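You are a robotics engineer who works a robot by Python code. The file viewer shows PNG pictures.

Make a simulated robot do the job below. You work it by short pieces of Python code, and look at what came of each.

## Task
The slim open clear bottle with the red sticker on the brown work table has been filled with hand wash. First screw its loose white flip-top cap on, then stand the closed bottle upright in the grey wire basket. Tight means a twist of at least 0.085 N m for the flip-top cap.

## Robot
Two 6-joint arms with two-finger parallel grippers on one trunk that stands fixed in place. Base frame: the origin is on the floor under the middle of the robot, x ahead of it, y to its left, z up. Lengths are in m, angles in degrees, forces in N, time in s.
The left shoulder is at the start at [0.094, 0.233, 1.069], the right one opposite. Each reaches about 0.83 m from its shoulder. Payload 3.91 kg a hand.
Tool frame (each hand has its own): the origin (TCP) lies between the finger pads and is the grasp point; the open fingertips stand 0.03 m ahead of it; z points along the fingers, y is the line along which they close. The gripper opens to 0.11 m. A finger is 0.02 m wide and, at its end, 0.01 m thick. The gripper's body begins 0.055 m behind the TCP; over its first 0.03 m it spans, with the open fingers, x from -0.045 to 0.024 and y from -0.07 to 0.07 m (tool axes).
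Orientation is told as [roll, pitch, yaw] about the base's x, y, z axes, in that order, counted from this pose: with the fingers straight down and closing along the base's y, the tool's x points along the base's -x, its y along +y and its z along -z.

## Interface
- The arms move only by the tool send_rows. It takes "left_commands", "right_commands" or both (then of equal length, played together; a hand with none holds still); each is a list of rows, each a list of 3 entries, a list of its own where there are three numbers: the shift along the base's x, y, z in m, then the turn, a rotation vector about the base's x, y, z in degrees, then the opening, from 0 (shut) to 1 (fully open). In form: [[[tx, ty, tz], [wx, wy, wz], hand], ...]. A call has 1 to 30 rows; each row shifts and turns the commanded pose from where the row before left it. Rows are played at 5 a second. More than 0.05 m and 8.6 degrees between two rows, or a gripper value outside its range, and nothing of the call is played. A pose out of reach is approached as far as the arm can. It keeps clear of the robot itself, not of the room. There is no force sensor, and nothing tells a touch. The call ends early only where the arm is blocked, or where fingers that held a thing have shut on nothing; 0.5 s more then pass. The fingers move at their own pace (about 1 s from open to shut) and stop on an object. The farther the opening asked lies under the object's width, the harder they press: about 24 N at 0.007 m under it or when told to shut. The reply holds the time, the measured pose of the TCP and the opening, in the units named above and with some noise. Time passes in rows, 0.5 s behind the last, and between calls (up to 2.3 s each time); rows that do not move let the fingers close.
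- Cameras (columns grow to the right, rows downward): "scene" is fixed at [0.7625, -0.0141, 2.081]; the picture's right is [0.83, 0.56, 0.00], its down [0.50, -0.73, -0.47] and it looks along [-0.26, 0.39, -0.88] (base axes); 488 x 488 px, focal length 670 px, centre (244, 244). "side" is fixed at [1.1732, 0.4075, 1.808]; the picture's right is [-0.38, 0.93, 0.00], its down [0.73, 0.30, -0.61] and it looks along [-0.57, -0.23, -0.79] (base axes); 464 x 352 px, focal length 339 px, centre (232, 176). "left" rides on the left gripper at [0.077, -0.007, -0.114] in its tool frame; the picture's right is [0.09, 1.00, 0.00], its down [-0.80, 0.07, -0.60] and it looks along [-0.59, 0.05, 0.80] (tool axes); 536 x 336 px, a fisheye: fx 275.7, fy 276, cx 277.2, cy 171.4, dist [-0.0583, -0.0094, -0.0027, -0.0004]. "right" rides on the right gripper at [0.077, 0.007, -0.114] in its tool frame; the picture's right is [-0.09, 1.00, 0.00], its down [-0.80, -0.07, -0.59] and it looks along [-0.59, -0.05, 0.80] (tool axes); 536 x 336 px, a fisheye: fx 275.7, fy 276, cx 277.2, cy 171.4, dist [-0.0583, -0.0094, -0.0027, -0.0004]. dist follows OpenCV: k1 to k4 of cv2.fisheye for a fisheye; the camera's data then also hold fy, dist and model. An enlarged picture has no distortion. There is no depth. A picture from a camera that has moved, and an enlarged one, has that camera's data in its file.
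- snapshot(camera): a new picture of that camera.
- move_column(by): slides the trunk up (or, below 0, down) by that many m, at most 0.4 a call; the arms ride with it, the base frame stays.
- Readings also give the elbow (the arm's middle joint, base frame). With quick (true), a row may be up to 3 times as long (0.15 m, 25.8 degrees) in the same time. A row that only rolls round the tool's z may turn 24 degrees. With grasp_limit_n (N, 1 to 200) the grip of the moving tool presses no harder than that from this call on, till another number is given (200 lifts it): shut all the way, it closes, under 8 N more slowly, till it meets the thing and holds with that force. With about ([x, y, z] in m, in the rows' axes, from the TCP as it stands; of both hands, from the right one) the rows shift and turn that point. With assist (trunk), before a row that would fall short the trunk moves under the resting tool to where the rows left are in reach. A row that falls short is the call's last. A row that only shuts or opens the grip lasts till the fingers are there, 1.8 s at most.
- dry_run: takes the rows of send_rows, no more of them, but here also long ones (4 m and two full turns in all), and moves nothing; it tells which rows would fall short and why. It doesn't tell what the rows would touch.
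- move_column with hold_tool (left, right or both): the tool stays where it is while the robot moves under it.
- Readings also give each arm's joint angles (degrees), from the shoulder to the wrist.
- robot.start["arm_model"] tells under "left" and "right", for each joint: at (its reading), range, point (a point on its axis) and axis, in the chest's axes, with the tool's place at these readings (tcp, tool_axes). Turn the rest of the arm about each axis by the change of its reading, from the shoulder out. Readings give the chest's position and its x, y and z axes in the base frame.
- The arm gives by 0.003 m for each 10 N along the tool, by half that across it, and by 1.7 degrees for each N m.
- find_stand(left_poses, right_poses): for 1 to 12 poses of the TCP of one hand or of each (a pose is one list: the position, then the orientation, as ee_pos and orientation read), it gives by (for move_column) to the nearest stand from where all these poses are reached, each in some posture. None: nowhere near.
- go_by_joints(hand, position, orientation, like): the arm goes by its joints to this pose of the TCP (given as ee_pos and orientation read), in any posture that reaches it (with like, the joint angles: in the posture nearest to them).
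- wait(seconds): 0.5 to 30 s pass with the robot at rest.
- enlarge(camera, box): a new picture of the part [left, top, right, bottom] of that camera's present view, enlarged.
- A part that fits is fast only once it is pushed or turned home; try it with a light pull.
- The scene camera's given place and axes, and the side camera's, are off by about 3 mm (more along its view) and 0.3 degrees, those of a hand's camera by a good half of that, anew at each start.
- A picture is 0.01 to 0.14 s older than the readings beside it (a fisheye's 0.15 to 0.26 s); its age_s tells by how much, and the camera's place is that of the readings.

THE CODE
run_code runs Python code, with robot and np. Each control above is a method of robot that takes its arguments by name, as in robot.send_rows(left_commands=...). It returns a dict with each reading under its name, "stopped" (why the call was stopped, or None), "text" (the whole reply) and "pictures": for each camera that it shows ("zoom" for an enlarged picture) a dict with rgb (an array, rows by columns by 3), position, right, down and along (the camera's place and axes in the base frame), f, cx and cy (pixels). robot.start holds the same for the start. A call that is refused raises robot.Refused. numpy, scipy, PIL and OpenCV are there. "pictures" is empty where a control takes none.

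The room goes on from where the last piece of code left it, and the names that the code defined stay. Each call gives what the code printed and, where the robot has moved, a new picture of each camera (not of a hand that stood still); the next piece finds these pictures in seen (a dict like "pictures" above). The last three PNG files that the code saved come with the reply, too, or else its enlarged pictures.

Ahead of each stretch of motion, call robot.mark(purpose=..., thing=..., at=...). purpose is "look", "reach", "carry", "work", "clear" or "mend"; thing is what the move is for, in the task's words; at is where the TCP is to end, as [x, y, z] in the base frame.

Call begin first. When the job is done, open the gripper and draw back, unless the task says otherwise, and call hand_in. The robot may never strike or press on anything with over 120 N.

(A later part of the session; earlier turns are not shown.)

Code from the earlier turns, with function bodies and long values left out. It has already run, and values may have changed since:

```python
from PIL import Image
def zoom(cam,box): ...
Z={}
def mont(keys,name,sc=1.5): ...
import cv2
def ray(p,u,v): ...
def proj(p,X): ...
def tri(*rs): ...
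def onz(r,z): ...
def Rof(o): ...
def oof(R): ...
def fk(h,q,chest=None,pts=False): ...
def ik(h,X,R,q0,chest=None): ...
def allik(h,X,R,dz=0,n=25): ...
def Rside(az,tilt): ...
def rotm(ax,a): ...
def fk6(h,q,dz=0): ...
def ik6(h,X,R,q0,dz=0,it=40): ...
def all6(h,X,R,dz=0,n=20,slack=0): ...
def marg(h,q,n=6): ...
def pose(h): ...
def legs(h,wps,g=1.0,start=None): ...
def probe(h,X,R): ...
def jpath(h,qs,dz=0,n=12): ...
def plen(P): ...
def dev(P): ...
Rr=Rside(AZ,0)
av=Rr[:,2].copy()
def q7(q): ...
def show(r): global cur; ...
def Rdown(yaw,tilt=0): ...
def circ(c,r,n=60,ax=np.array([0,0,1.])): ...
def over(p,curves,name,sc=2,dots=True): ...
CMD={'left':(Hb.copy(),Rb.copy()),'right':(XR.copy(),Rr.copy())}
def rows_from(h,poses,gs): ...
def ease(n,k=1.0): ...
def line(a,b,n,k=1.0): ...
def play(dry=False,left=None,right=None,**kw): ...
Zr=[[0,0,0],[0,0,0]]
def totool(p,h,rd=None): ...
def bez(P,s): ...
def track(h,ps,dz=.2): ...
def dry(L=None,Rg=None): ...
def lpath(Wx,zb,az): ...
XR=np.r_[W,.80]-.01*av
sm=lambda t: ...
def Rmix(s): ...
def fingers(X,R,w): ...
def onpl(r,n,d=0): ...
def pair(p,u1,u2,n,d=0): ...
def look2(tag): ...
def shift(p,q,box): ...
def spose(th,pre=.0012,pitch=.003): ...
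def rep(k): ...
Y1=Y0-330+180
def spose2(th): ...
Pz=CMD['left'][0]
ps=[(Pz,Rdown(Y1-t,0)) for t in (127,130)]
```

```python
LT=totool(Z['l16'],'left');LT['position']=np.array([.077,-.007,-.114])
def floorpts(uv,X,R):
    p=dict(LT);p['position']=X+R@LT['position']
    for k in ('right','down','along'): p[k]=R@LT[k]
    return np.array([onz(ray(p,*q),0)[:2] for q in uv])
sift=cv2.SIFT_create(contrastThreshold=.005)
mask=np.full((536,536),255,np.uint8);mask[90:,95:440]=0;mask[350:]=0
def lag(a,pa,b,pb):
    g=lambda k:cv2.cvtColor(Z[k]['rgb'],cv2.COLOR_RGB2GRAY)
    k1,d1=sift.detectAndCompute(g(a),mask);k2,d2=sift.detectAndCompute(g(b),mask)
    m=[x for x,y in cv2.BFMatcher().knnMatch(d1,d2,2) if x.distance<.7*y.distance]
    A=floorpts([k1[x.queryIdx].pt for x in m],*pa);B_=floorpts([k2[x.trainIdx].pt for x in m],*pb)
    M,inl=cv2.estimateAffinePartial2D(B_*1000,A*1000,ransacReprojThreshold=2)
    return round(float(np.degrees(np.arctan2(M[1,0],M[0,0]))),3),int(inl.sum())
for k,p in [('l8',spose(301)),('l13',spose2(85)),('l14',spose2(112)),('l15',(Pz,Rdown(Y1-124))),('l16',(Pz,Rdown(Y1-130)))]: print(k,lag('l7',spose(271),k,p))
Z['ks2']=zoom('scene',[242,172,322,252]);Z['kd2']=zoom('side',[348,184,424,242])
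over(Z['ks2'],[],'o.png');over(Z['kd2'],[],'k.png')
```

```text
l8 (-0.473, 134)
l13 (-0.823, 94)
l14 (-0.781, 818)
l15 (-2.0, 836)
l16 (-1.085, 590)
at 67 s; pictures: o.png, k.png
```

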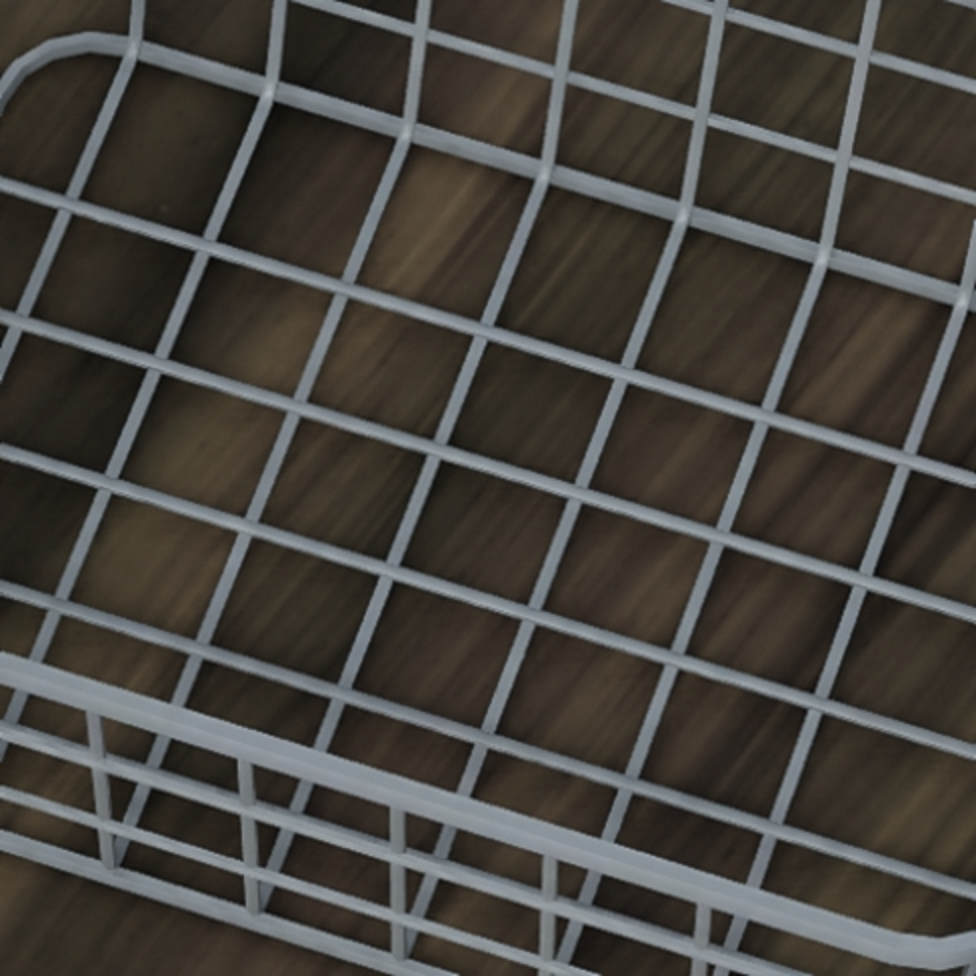

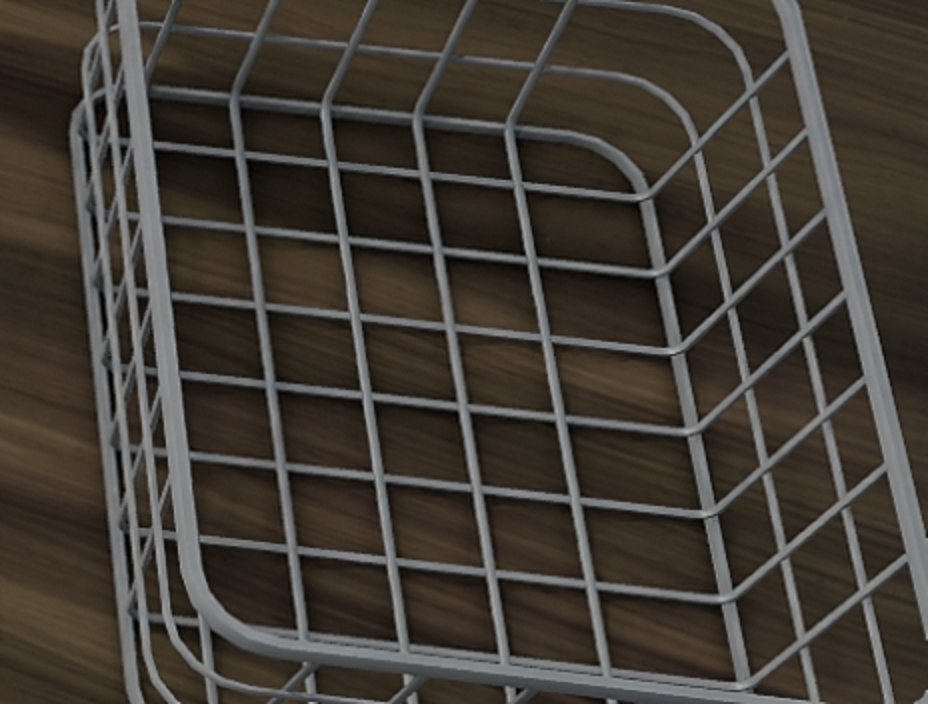

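```python
for a,b in [((388,572),(367,395)),((436,450),(463,407)),((530,615),(379,478)),((484,331),(560,418))]:
    print(tri(ray(Z['ks2'],a[0]/2,a[1]/2),ray(Z['kd2'],b[0]/2,b[1]/2)))
for uv in [(385,493),(477,333),(458,528)]: print(uv,onz(ray(Z['kl'],uv[0]/2,uv[1]/2),.756))
print(tri(ray(Z['ks2'],194,286),ray(Z['kd2'],367/2,395/2),ray(Z['kl'],385/2,493/2)))
Z['l17']=zoom('left',[200,50,350,190]);Z['s17']=zoom('right',[180,20,380,220])
p=(Pz,Rdown(Y1-130))
print('l17 vs l16',lag('l16',p,'l17',p),'l15',lag('l15',(Pz,Rdown(Y1-124)),'l17',p))
print('leg',shift(Z['r1'],Z['s17'],(690,420,900,560)))
r=robot.snapshot(camera='side');print(r['text'])
```

```text
(array([0.3889, 0.6569, 0.7557]), [0.002, 0.002])
(array([0.382 , 0.684 , 0.7556]), [0.0022, 0.0022])
(array([0.4157, 0.6642, 0.7551]), [0.0021, 0.0021])
(array([0.3754, 0.7109, 0.7561]), [0.0023, 0.0023])
(385, 493) [0.4112 0.6642 0.756 ]
(477, 333) [0.3838 0.657  0.756 ]
(458, 528) [0.4037 0.6915 0.756 ]
(array([0.4036, 0.6533, 0.7714]), [0.0116, 0.0023, 0.0133])
l17 vs l16 (-0.001, 1231) l15 (0.936, 839)
leg (-5.8, -1.7, 1.0)
taken
at 67 s; pictures: 172_zoom.png, 173_zoom.png
```

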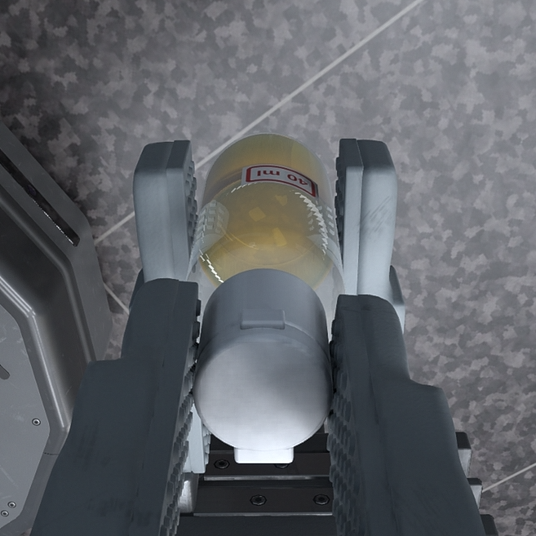

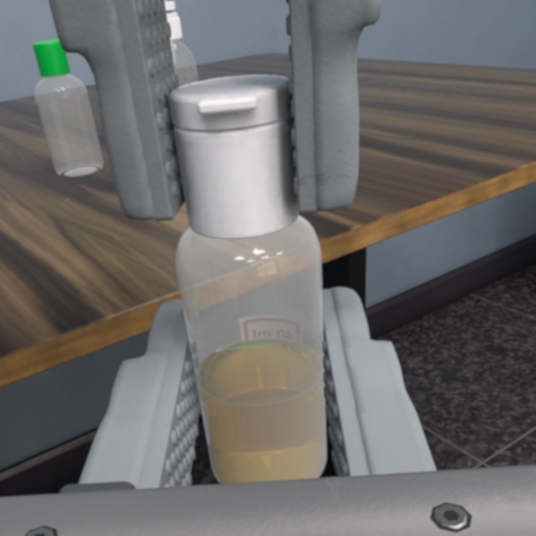

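```python
ps=[CMD['left']]*2+[(Pz,Rdown(Y1-t,0)) for t in (133,138,143,147)]
r=play(left=(ps,[0]*len(ps)),grasp_limit_n=18)
Z['l18']=zoom('left',[200,50,350,190]);Z['s18']=zoom('right',[180,20,380,220]);mont(['l17','l18'],'o.png')
Z['r18']=zoom('right',[208,0,328,120]);mont(['r16','r18'],'b.png')
print('tab',shift(Z['r16'],Z['r18'],(415,430,620,515)))
for k in (18,): print(k,'leg',shift(Z['r1'],Z['s%d'%k],(690,420,900,560)),'sticker',shift(Z['r1'],Z['s%d'%k],(470,620,610,680)))
```

```text
stopped None
left [0.596, 0.0438, 0.8694] [-0.1, -0.1, -150.4] 0.0224 [42.7, -13.2, 0.0, 61.1, -6.5, -102.2, -133.5]
right [0.5892, 0.0369, 0.7996] [-53.4, 89.6, -178.9] 0.0297 [23.3, -8.6, 0.0, 40.3, -71.1, 48.6, -127.0]
chest [0.0049, -0.0005, 1.2632] t 68.1
tab (-37.8, 10.4, 0.97)
18 leg (-6.5, 0.7, 1.0) sticker (22.7, 2.9, 0.58)
at 68 s; pictures: scene, right, left, side, o.png, b.png
```

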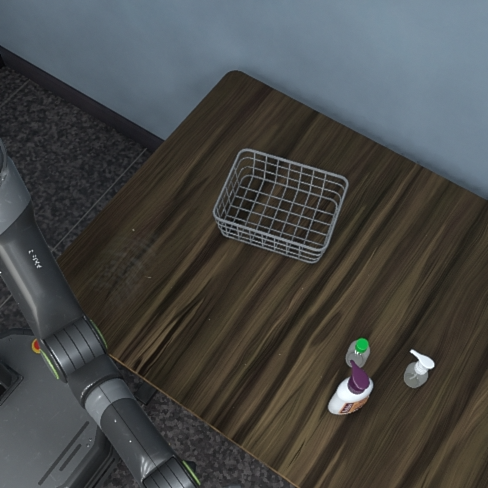

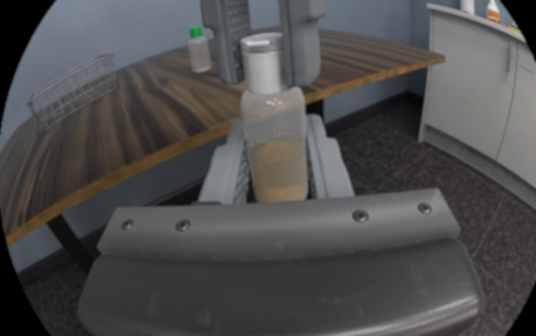

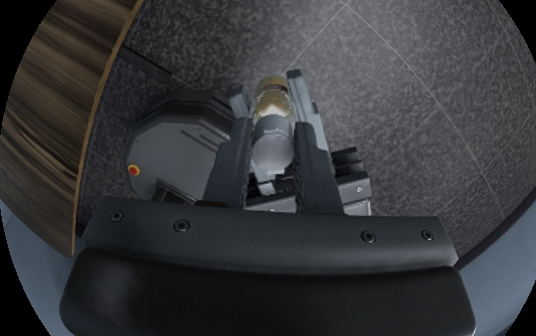

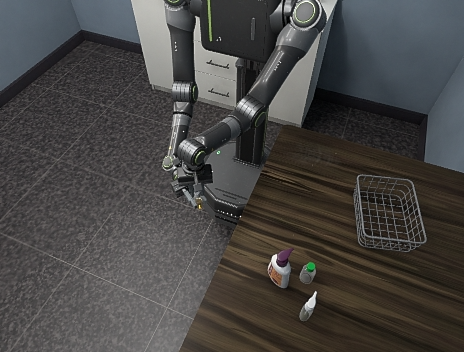

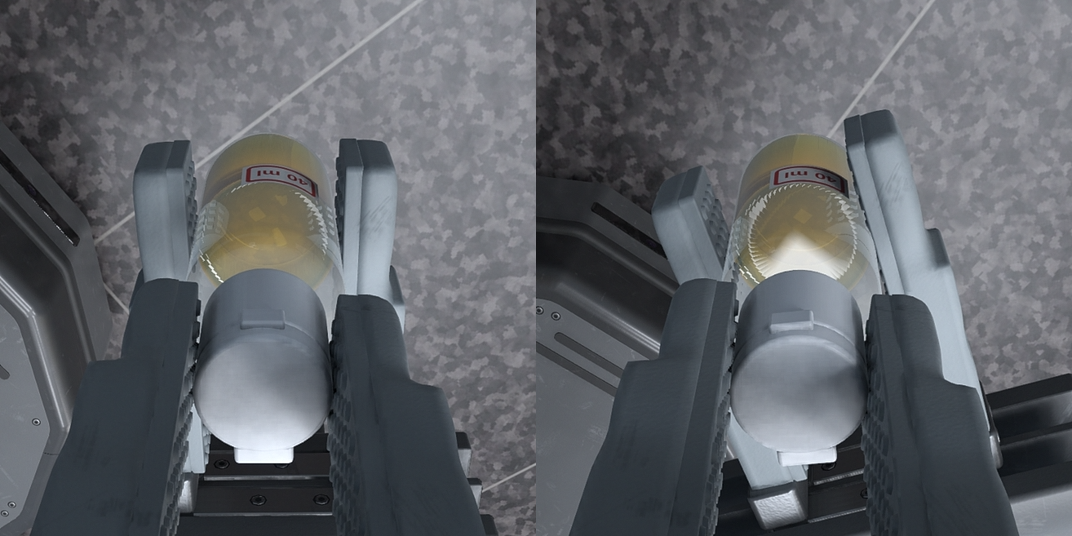

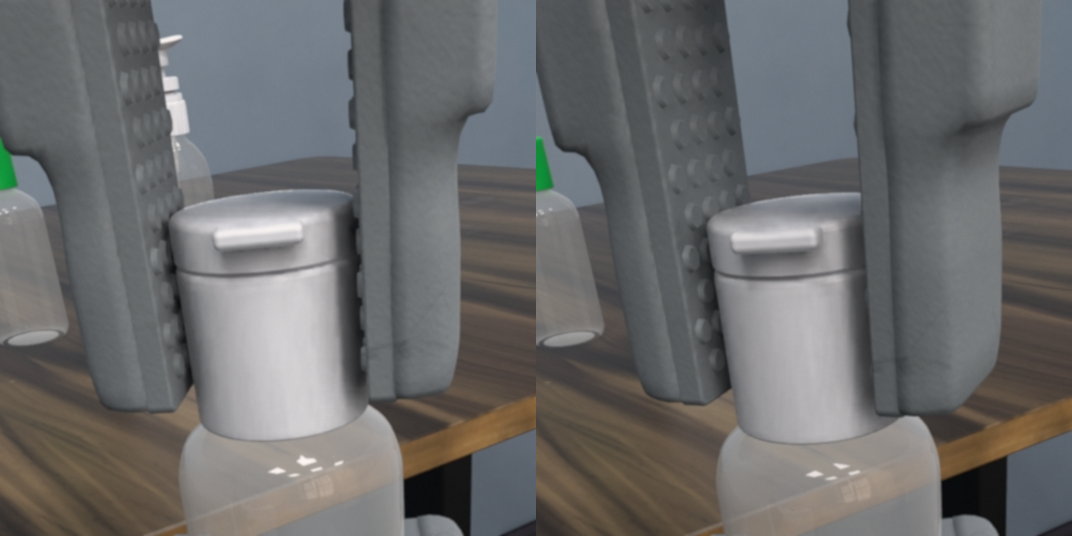

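```python
K=np.array([.386,.6586]);YK=-76
P=CMD['left'][0]
wp=np.array([P,[.607,.10,.885],[.592,.30,.915],[.535,.49,.965],[.45,.60,.975],[.395,.651,.945],[*K,.905],[*K,.878]])
d=np.r_[0,np.cumsum(np.linalg.norm(np.diff(wp,axis=0),axis=1))];from scipy.interpolate import PchipInterpolator
sp=PchipInterpolator(d/d[-1],wp)
n=30;Ya=Y1-147
ps=[(sp(s),Rdown(Ya+(YK-Ya)*min(1,s/.95),0)) for s in ease(n)]
print(np.c_[np.array([p[0] for p in ps])*1000,track('left',ps)].round(0)[::2])
XR2=XR-.08*av
pr=line(CMD['right'],(XR2,Rr),7)+[(XR2,Rr)]*(n-7)
print(dry(ps,pr))
Z['s18b']=zoom('right',[180,20,380,220]);mont(['s17','s18b'],'b.png')
```

```text
[[ 596.   48.  872.   43.  -13.   60.   -6. -102. -134.   10.    0.]
 [ 601.   65.  877.   43.  -10.   61.   -4. -103. -133.   12.    0.]
 [ 607.   98.  885.   43.   -7.   64.   -1. -105. -131.   10.    0.]
 [ 606.  146.  893.   41.   -2.   69.    2. -108. -129.    7.    0.]
 [ 602.  204.  901.   39.    5.   73.    8. -111. -125.    4.    0.]
 [ 595.  270.  910.   37.   14.   76.   15. -112. -121.    3.    0.]
 [ 585.  340.  925.   36.   23.   77.   23. -113. -115.    2.    0.]
 [ 566.  411.  946.   34.   33.   78.   33. -113. -109.    2.    0.]
 [ 540.  479.  963.   31.   44.   78.   42. -111. -104.    4.    0.]
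 [ 504.  539.  971.   25.   53.   78.   51. -107. -100.    8.    0.]
 [ 459.  591.  975.   17.   63.   78.   61. -101.  -95.   14.    0.]
 [ 415.  633.  963.    8.   69.   76.   68.  -93.  -93.   22.    0.]
 [ 391.  654.  935.    3.   70.   73.   70.  -88.  -92.   27.    0.]
 [ 386.  659.  899.    3.   66.   70.   66.  -85.  -93.   30.    0.]
 [ 386.  659.  880.    4.   64.   68.   64.  -84.  -95.   31.    0.]]
every row is in reach
at 68 s; pictures: scene, side, b.png
```

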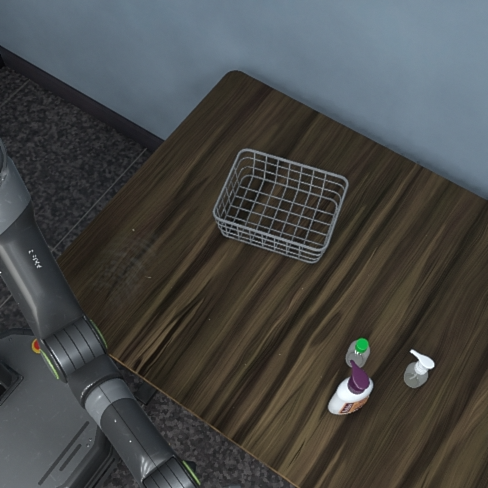

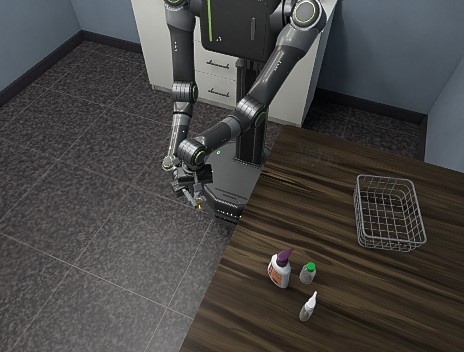

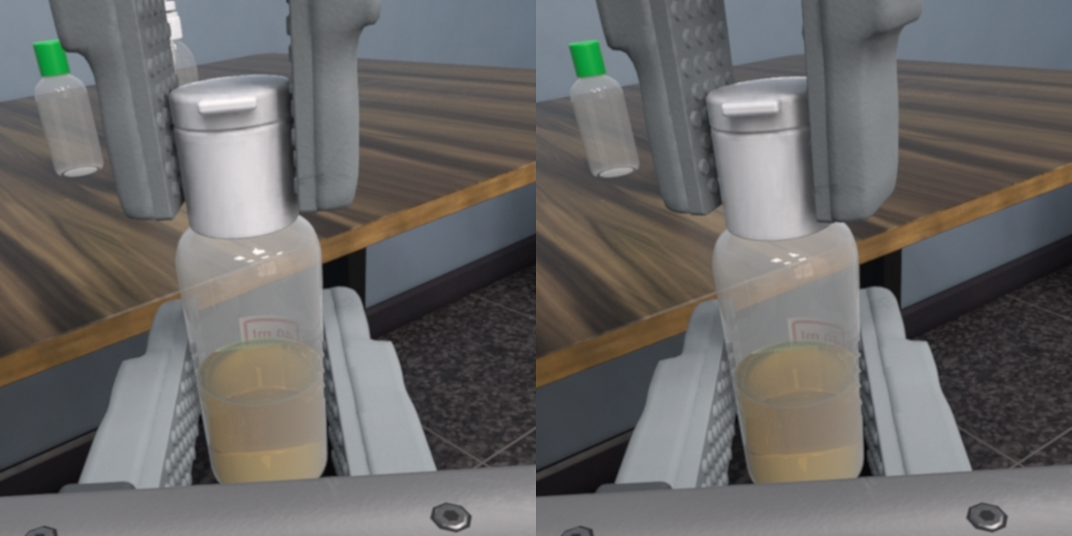

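```python
P=CMD['left'][0]+[0,0,.002]
robot.mark(purpose='work',thing='white flip-top cap',at=P.tolist())
pp=line(CMD['left'],(P,CMD['left'][1]),2)
r=play(left=(pp,[0]*2))
Z['s19']=zoom('right',[180,20,380,220]);mont(['s18b','s19'],'b.png')
print('leg',shift(Z['s18b'],Z['s19'],(690,440,900,560)),'sticker',shift(Z['s18b'],Z['s19'],(490,620,630,680)),'tab',shift(Z['s18b'],Z['s19'],(360,190,500,270)))
```

```text
stopped None
left [0.5959, 0.0446, 0.8692] [-0.2, -0.1, -150.4] 0.0223 [42.8, -13.2, 0.0, 61.1, -6.6, -102.4, -133.4]
right [0.5886, 0.0371, 0.8] [-76.7, 89.7, 157.8] 0.0294 [23.2, -8.6, 0.0, 40.5, -71.2, 48.6, -126.8]
chest [0.0048, -0.0005, 1.2632] t 69.2
leg (-1.1, 3.0, 1.0) sticker (1.6, -1.3, 0.91) tab (-6.2, -0.2, 1.0)
at 69 s; pictures: scene, right, side, b.png
```

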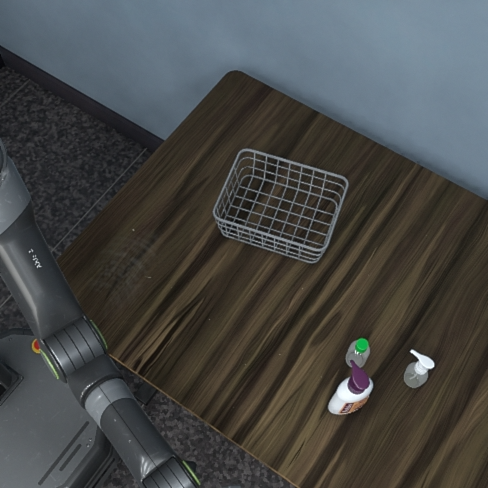

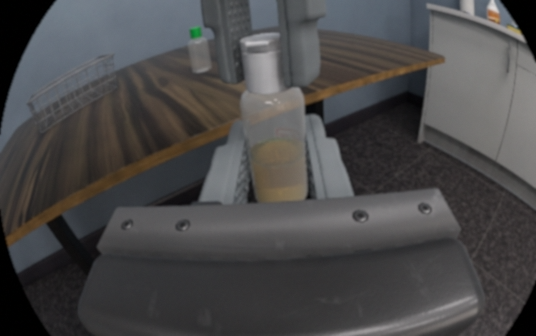

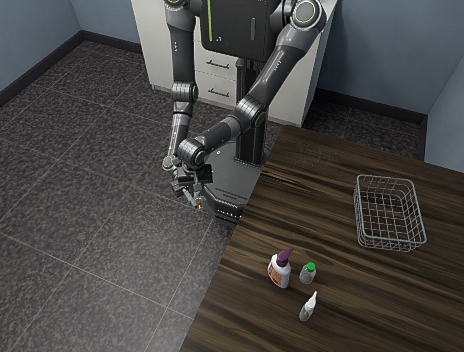

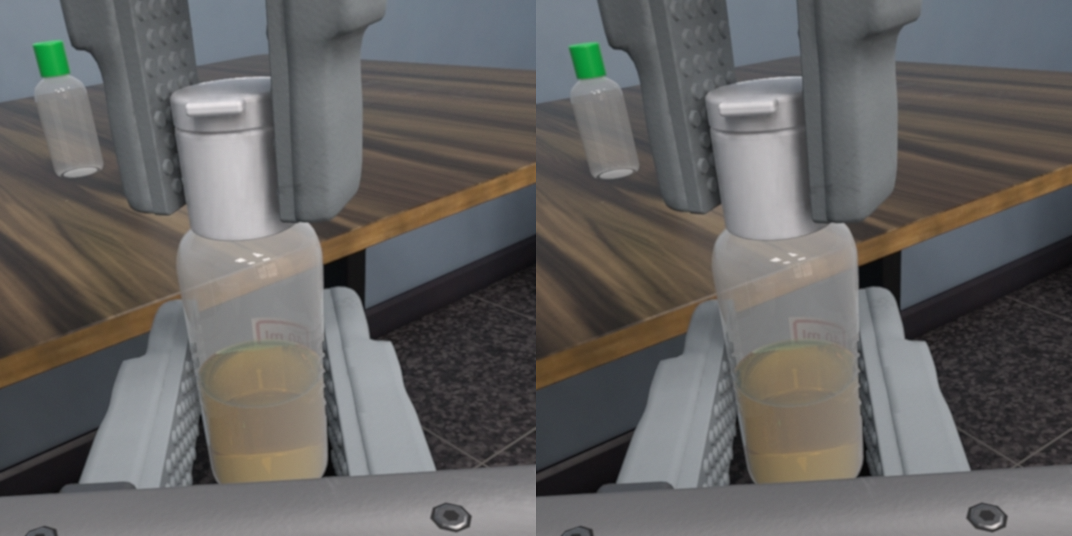

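```python
robot.mark(purpose='clear',thing='slim clear bottle with the red sticker',at=XR2.tolist())
r=robot.send_rows(right_commands=[Zr+[0.7]]);show(r)
Z['s20']=zoom('right',[180,20,380,220]);Z['l20']=zoom('left',[200,50,350,190])
print('leg',shift(Z['r1'],Z['s20'],(690,420,900,560)))
wp[0]=P;sp=PchipInterpolator(d/d[-1],wp)
ps=[(sp(s),Rdown(Ya+(YK-Ya)*min(1,s/.95),0)) for s in ease(n)]
t=dry(ps,pr);print(t)
if 'every row' in t and r['right_width']>.06 and r['left_width']>.02:
    robot.mark(purpose='carry',thing='closed bottle, into the grey wire basket',at=[*K,.859])
    r=play(left=(ps,[0]*n),right=(pr,[1]*n))
    Z['l21']=zoom('left',[200,50,350,190]);mont(['s20','l20','l21'],'b.png')
```

```text
stopped None
left [0.5954, 0.0432, 0.8718] [-0.2, -0.1, -150.8] 0.0223 [42.9, -13.2, 0.0, 61.3, -6.5, -102.7, -133.8]
right [0.5881, 0.0372, 0.7996] [-154.9, 89.8, 79.9] 0.077 [23.5, -8.5, 0.0, 39.9, -70.7, 49.1, -127.5]
chest [0.0048, -0.0006, 1.2632] t 70.2
leg (-3.1, 1.6, 0.98)
every row is in reach
stopped None
left [0.386, 0.6568, 0.8758] [0.1, 0.1, -76.0] 0.0223 [3.6, 63.5, 0.0, 68.7, 63.8, -83.7, -94.1]
right [0.5422, -0.0296, 0.7999] [-136.0, 89.8, 98.9] 0.1101 [11.4, -3.8, 0.0, 57.8, -76.5, 53.2, -116.9]
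chest [0.0037, 0.0022, 1.2632] t 77.1
at 77 s; pictures: scene, right, left, side, b.png
```

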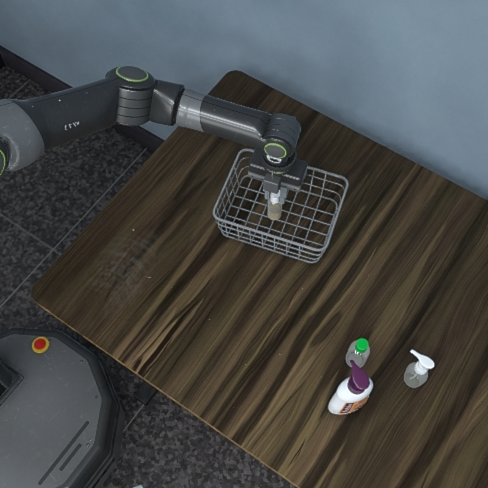

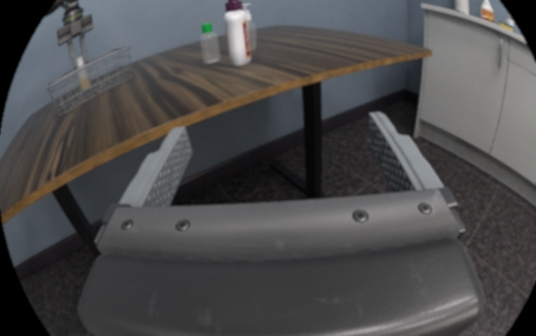

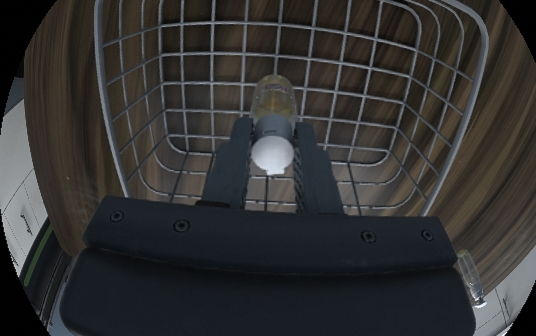

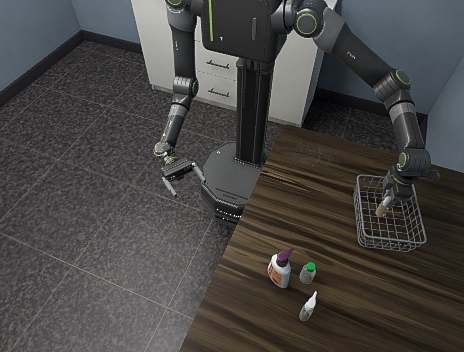

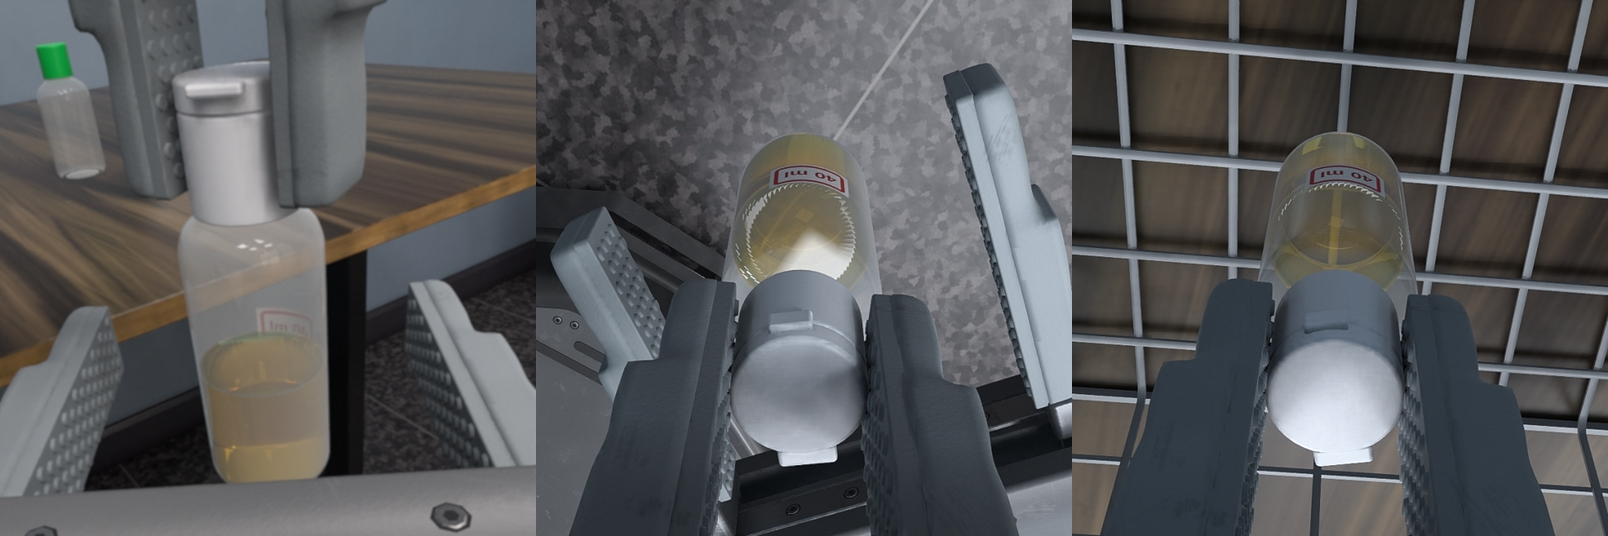

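```python
Z['p1']=zoom('scene',[250,182,298,230]);Z['p2']=zoom('side',[360,190,408,226]);Z['p3']=zoom('left',[225,55,325,155]);Z['p4']=zoom('right',[60,50,110,100])
def model(c,zb): return [circ([*c[:2],zb+.002],.0157),circ([*c[:2],zb+.06],.0157),circ([*c[:2],zb+.0915],.0113),np.array([[*c[:2],z] for z in np.linspace(.7557,zb,8)])]
Ks=onz(ray(Z['ks2'],194,286),.7557);Kd=onz(ray(Z['kd2'],367/2,395/2),.7557);print(Ks,Kd)
zb=.775
i1=over(Z['p1'],model(Ks,zb),None);i2=over(Z['p2'],model(Kd,zb),None)
M=Image.new('RGB',(i1.width+i2.width,i1.height));M.paste(i1,(0,0));M.paste(i2,(i1.width,0));M.save('o.png')
over(Z['p3'],model(K,zb),'k.png');over(Z['p4'],model(K,zb),'b.png')
```

```text
[0.3877 0.6589 0.7557] [0.3904 0.6552 0.7557]
at 77 s; pictures: o.png, k.png, b.png
```

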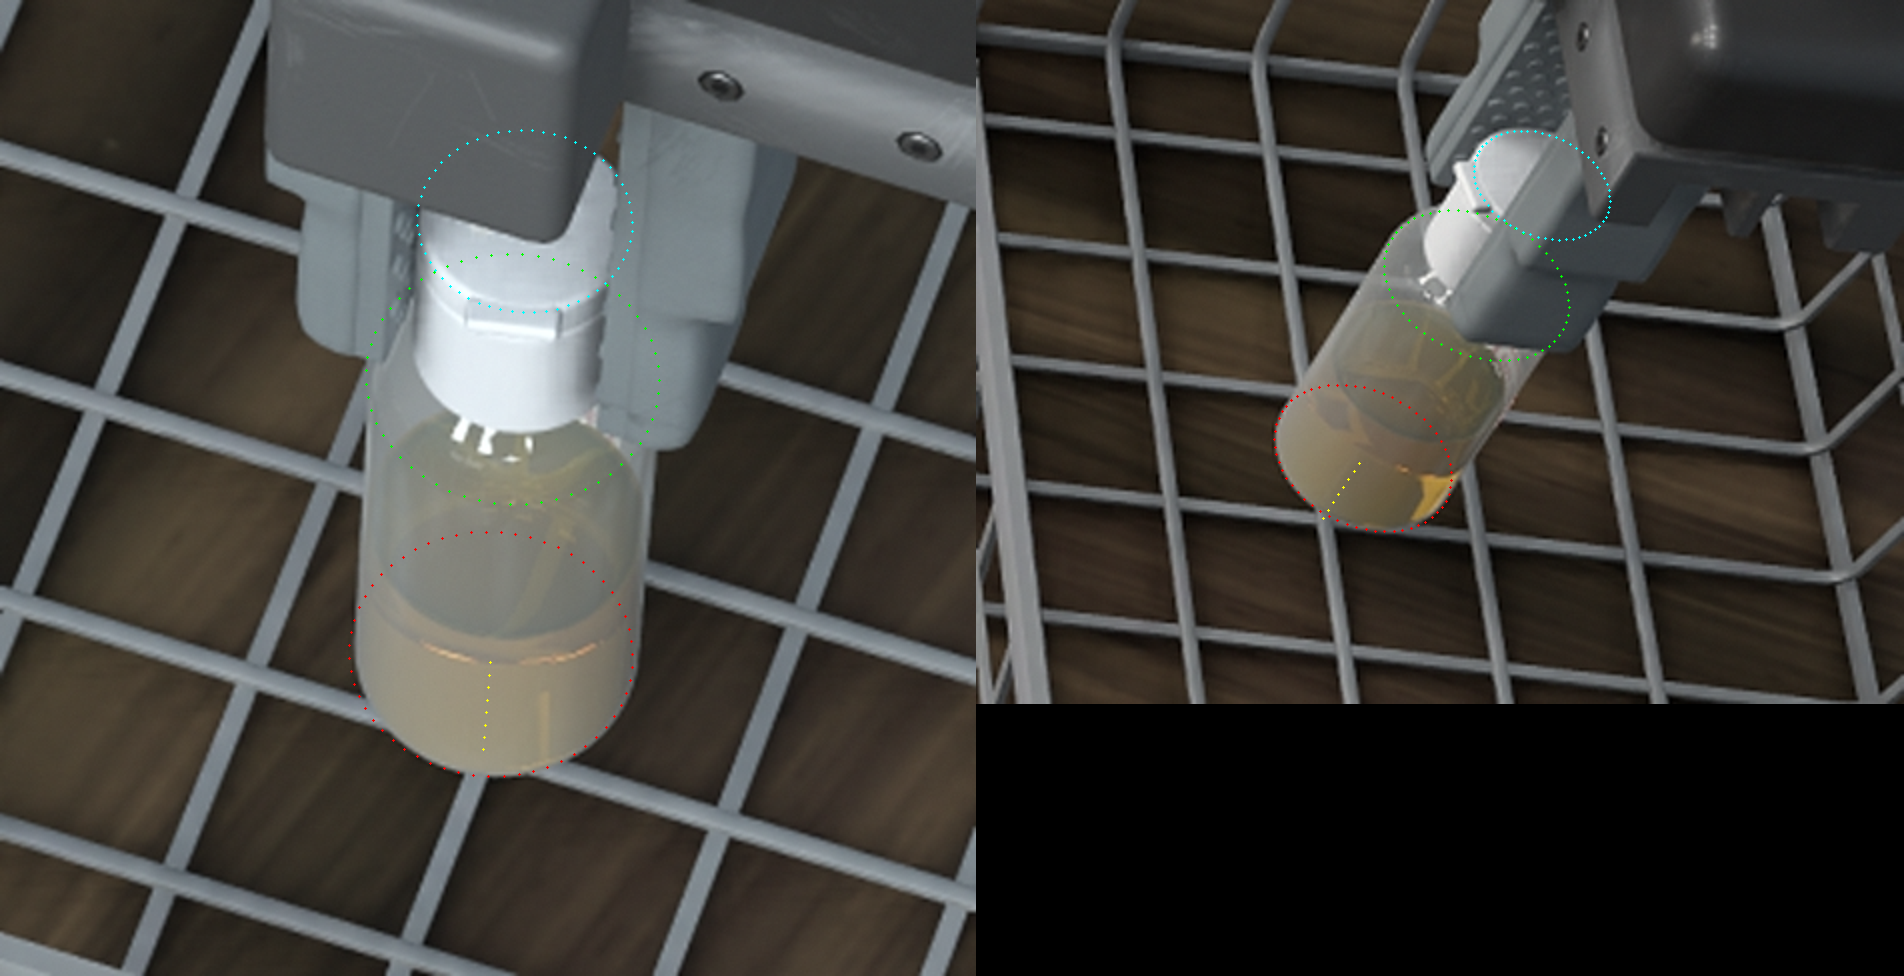

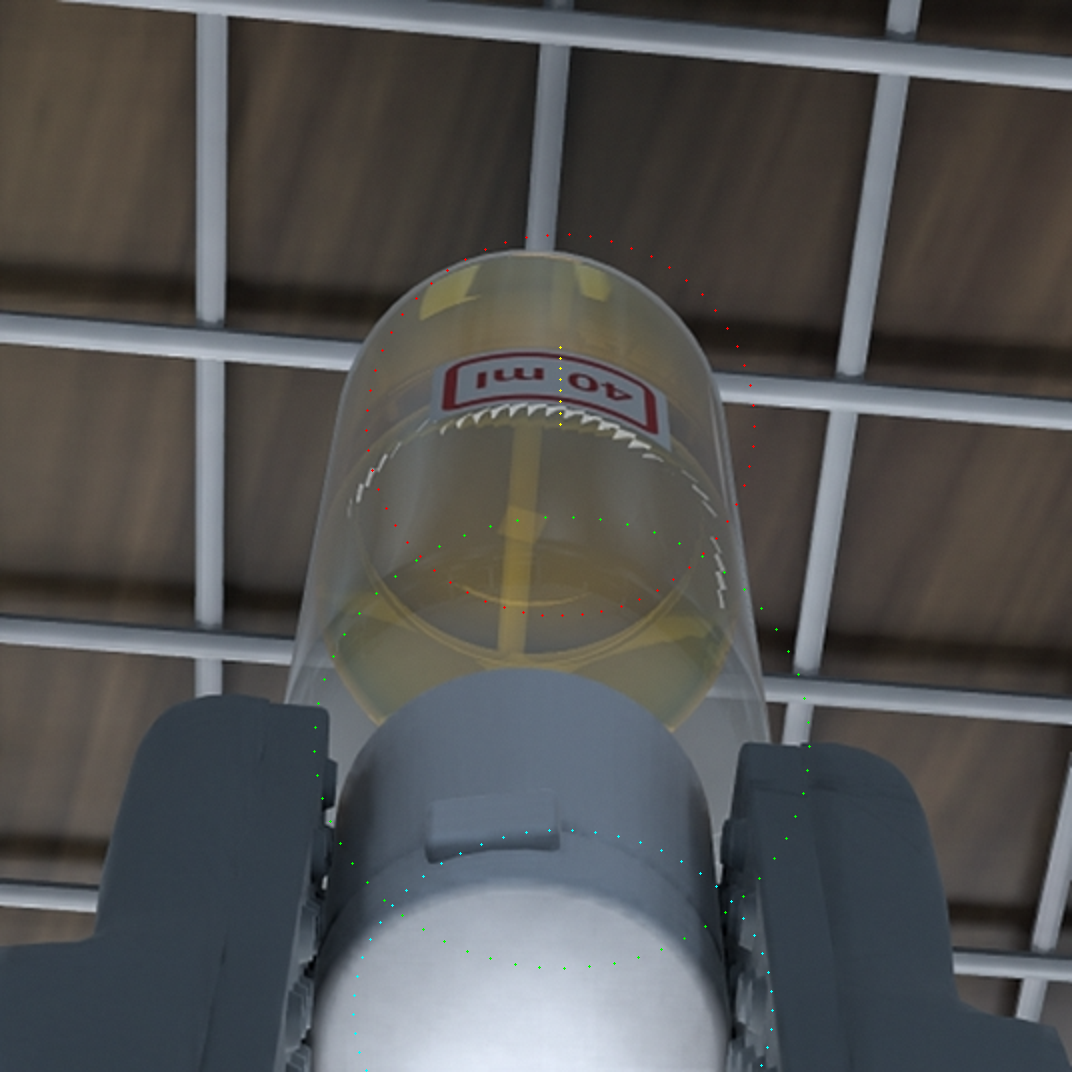

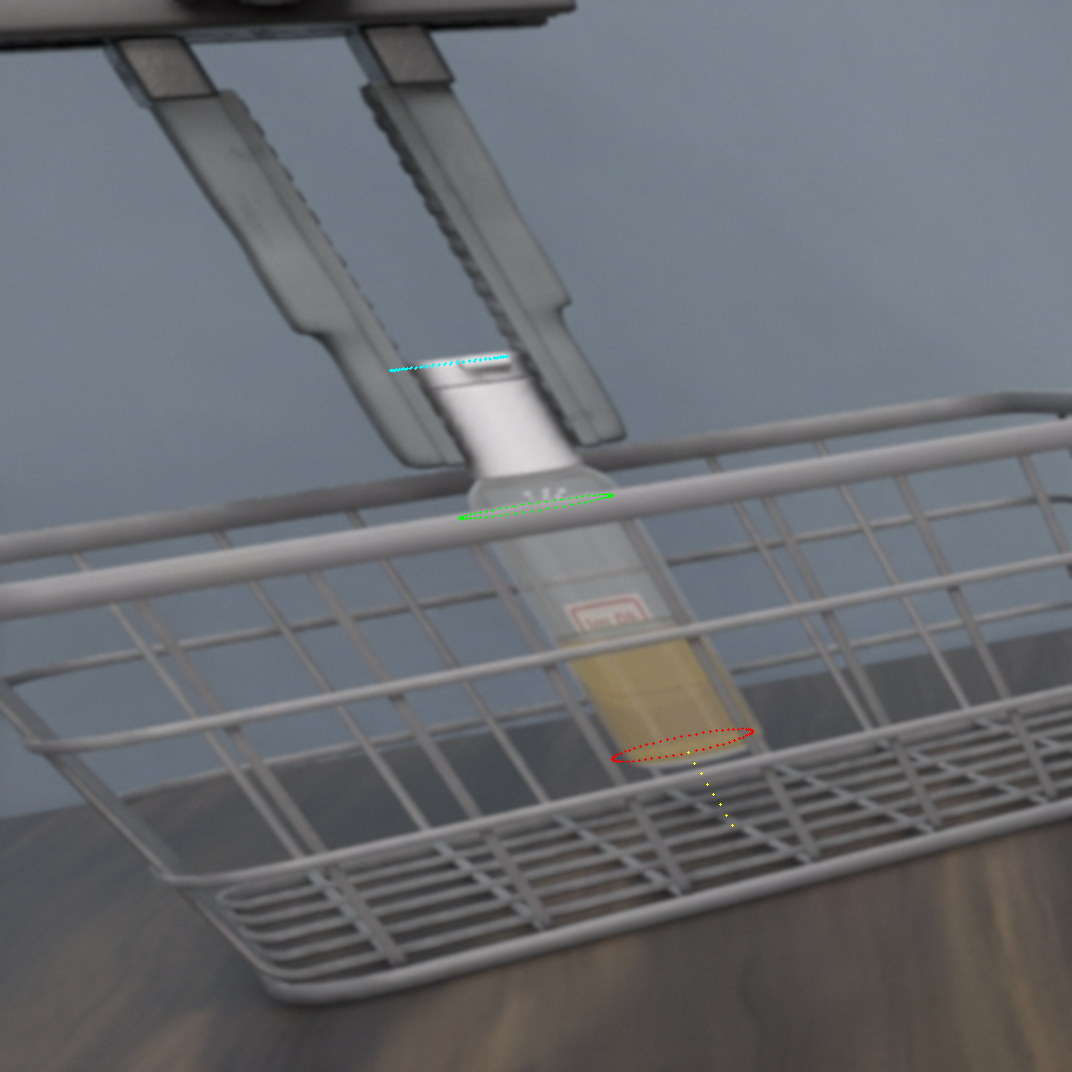

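```python
Z['w1']=zoom('left',[320,40,400,110]);over(Z['w1'],[],'o.png')
Z['w2']=zoom('left',[355,15,425,90]);over(Z['w2'],[],'k.png')
Z['w3']=zoom('right',[66,78,100,104]);over(Z['w3'],[],'b.png')
```

```text
at 77 s; pictures: o.png, k.png, b.png
```

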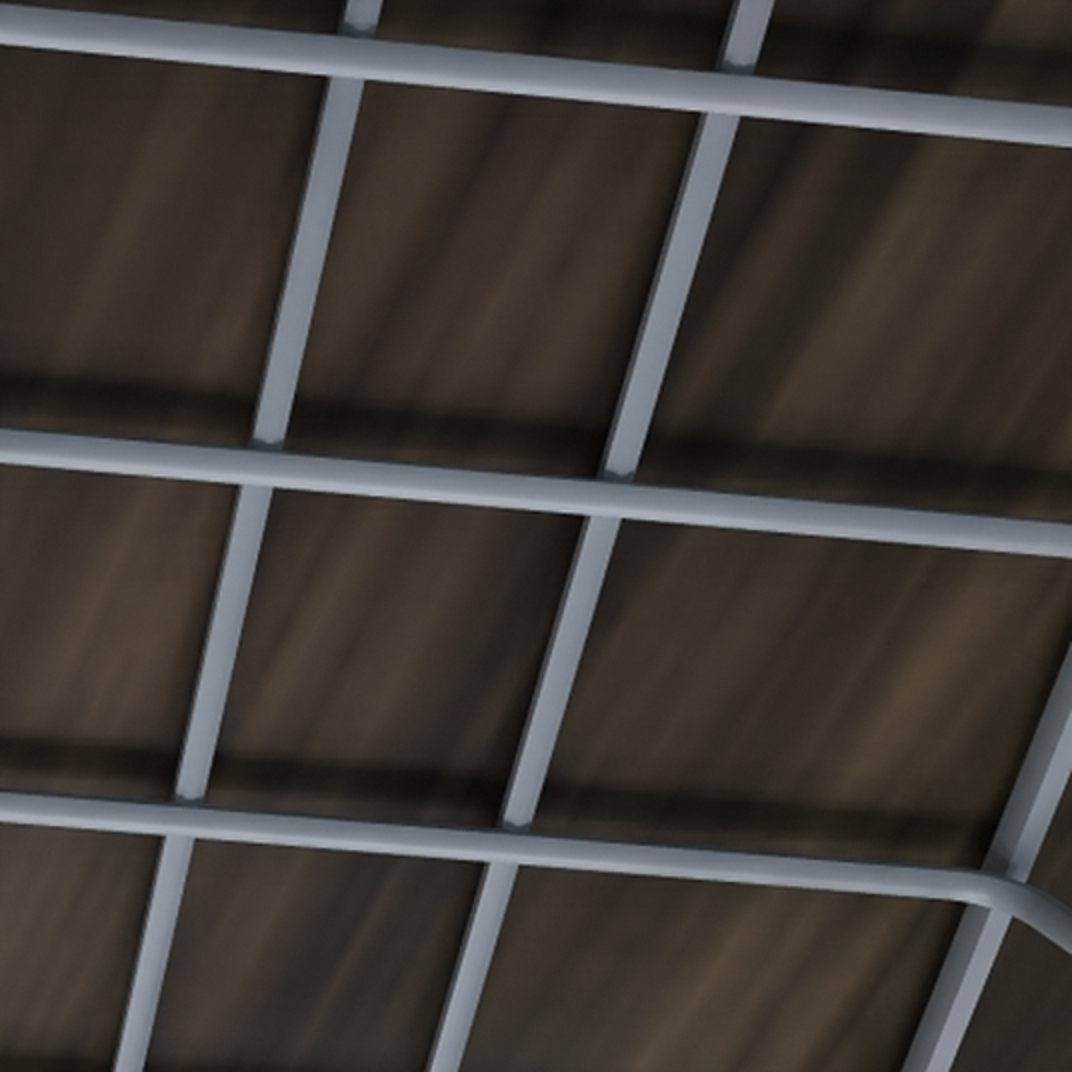

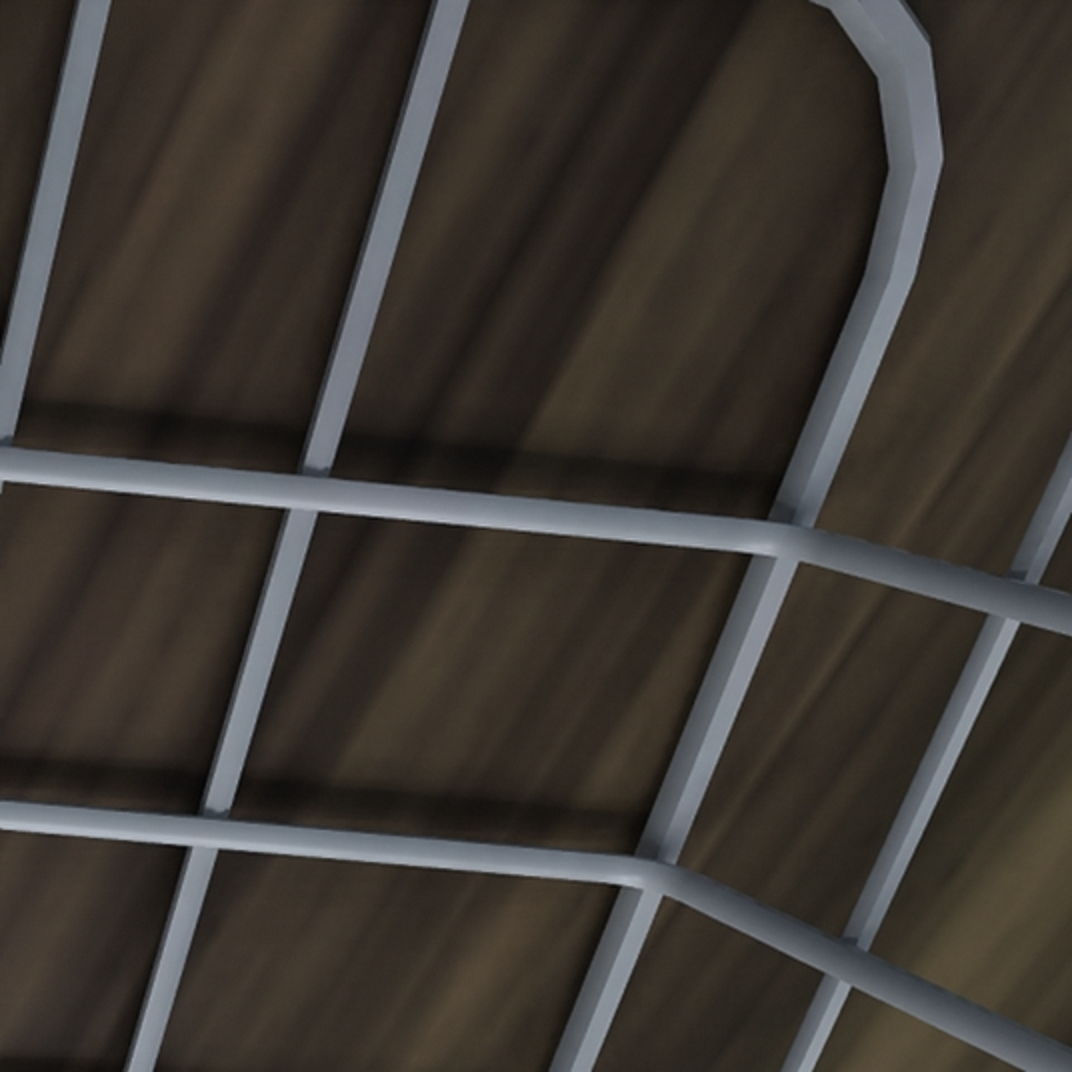

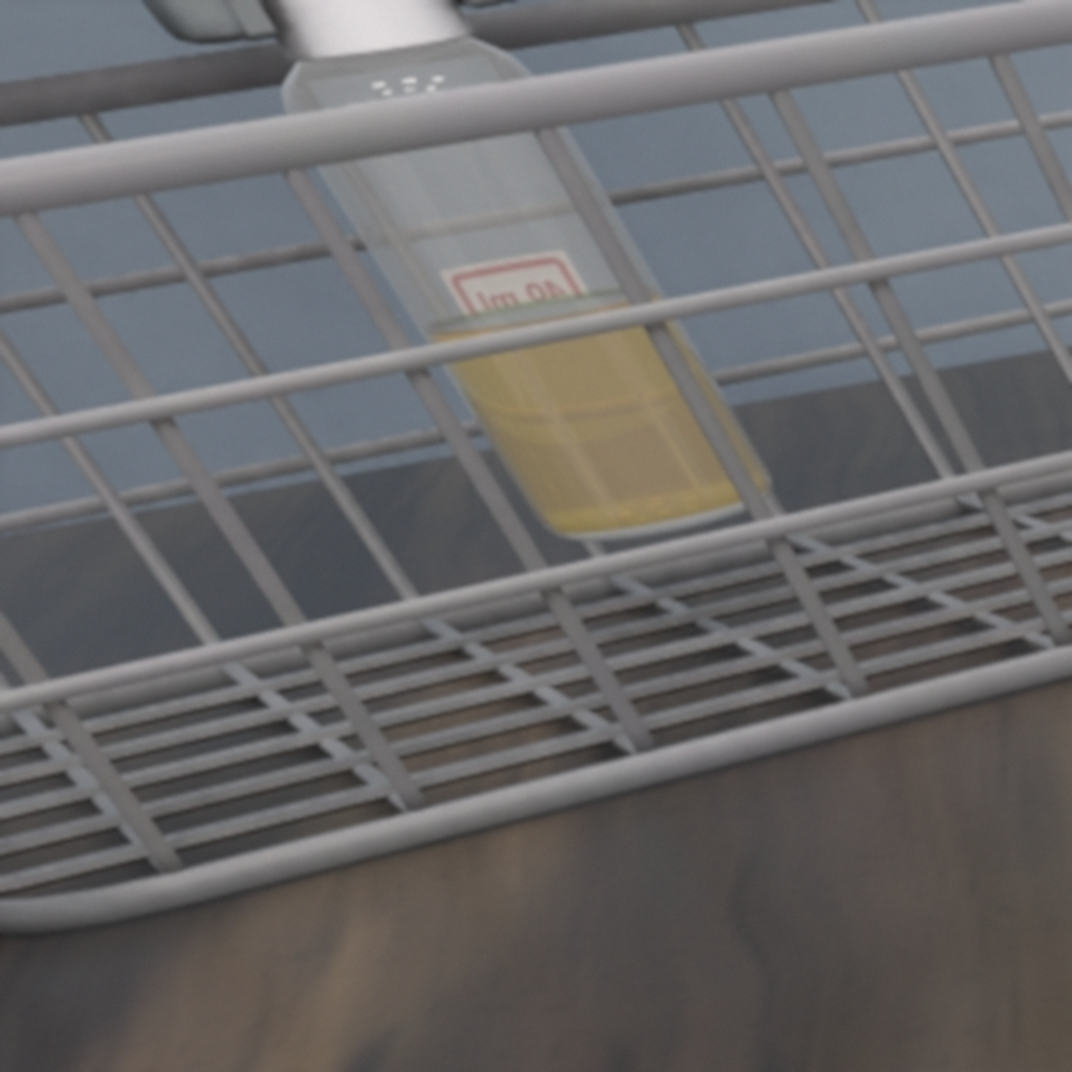

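```python
Pk=np.r_[K,.8585]
ps=line(CMD['left'],(Pk,CMD['left'][1]),6)
r=play(left=(ps,[0]*6))
Z['q1']=zoom('scene',[250,182,298,230]);Z['q2']=zoom('side',[360,190,408,226]);Z['q3']=zoom('left',[225,55,325,155]);Z['q4']=zoom('right',[60,50,110,100]);Z['q5']=zoom('right',[66,78,100,104])
zb=.7555
i1=over(Z['q1'],model(Ks,zb),None);i2=over(Z['q2'],model(Kd,zb),None)
M=Image.new('RGB',(i1.width+i2.width,i1.height));M.paste(i1,(0,0));M.paste(i2,(i1.width,0));M.save('o.png')
over(Z['q3'],[],'k.png');over(Z['q5'],[],'b.png')
print('finger shift',shift(Z['p4'],Z['q4'],(90,20,480,140)),'expected',proj(Z['p4'],[*K,.92-.0195])*2-proj(Z['p4'],[*K,.92])*2, 'cap in hand',shift(Z['p3'],Z['q3'],(400,770,600,900)))
```

```text
stopped None
left [0.3848, 0.6571, 0.8573] [0.1, 0.0, -76.0] 0.0223 [4.3, 61.2, 0.0, 66.2, 61.7, -82.4, -95.8]
right [0.5422, -0.0297, 0.8] [-138.9, 89.9, 95.9] 0.1101 [11.4, -3.8, 0.0, 57.8, -76.5, 53.2, -116.9]
chest [0.0036, 0.002, 1.2633] t 78.5
finger shift (53.3, 87.8, 0.92) expected [[ 62.4252 101.872 ]] cap in hand (-0.0, -0.3, 0.99)
at 78 s; pictures: scene, right, left, side, o.png, k.png, b.png
```

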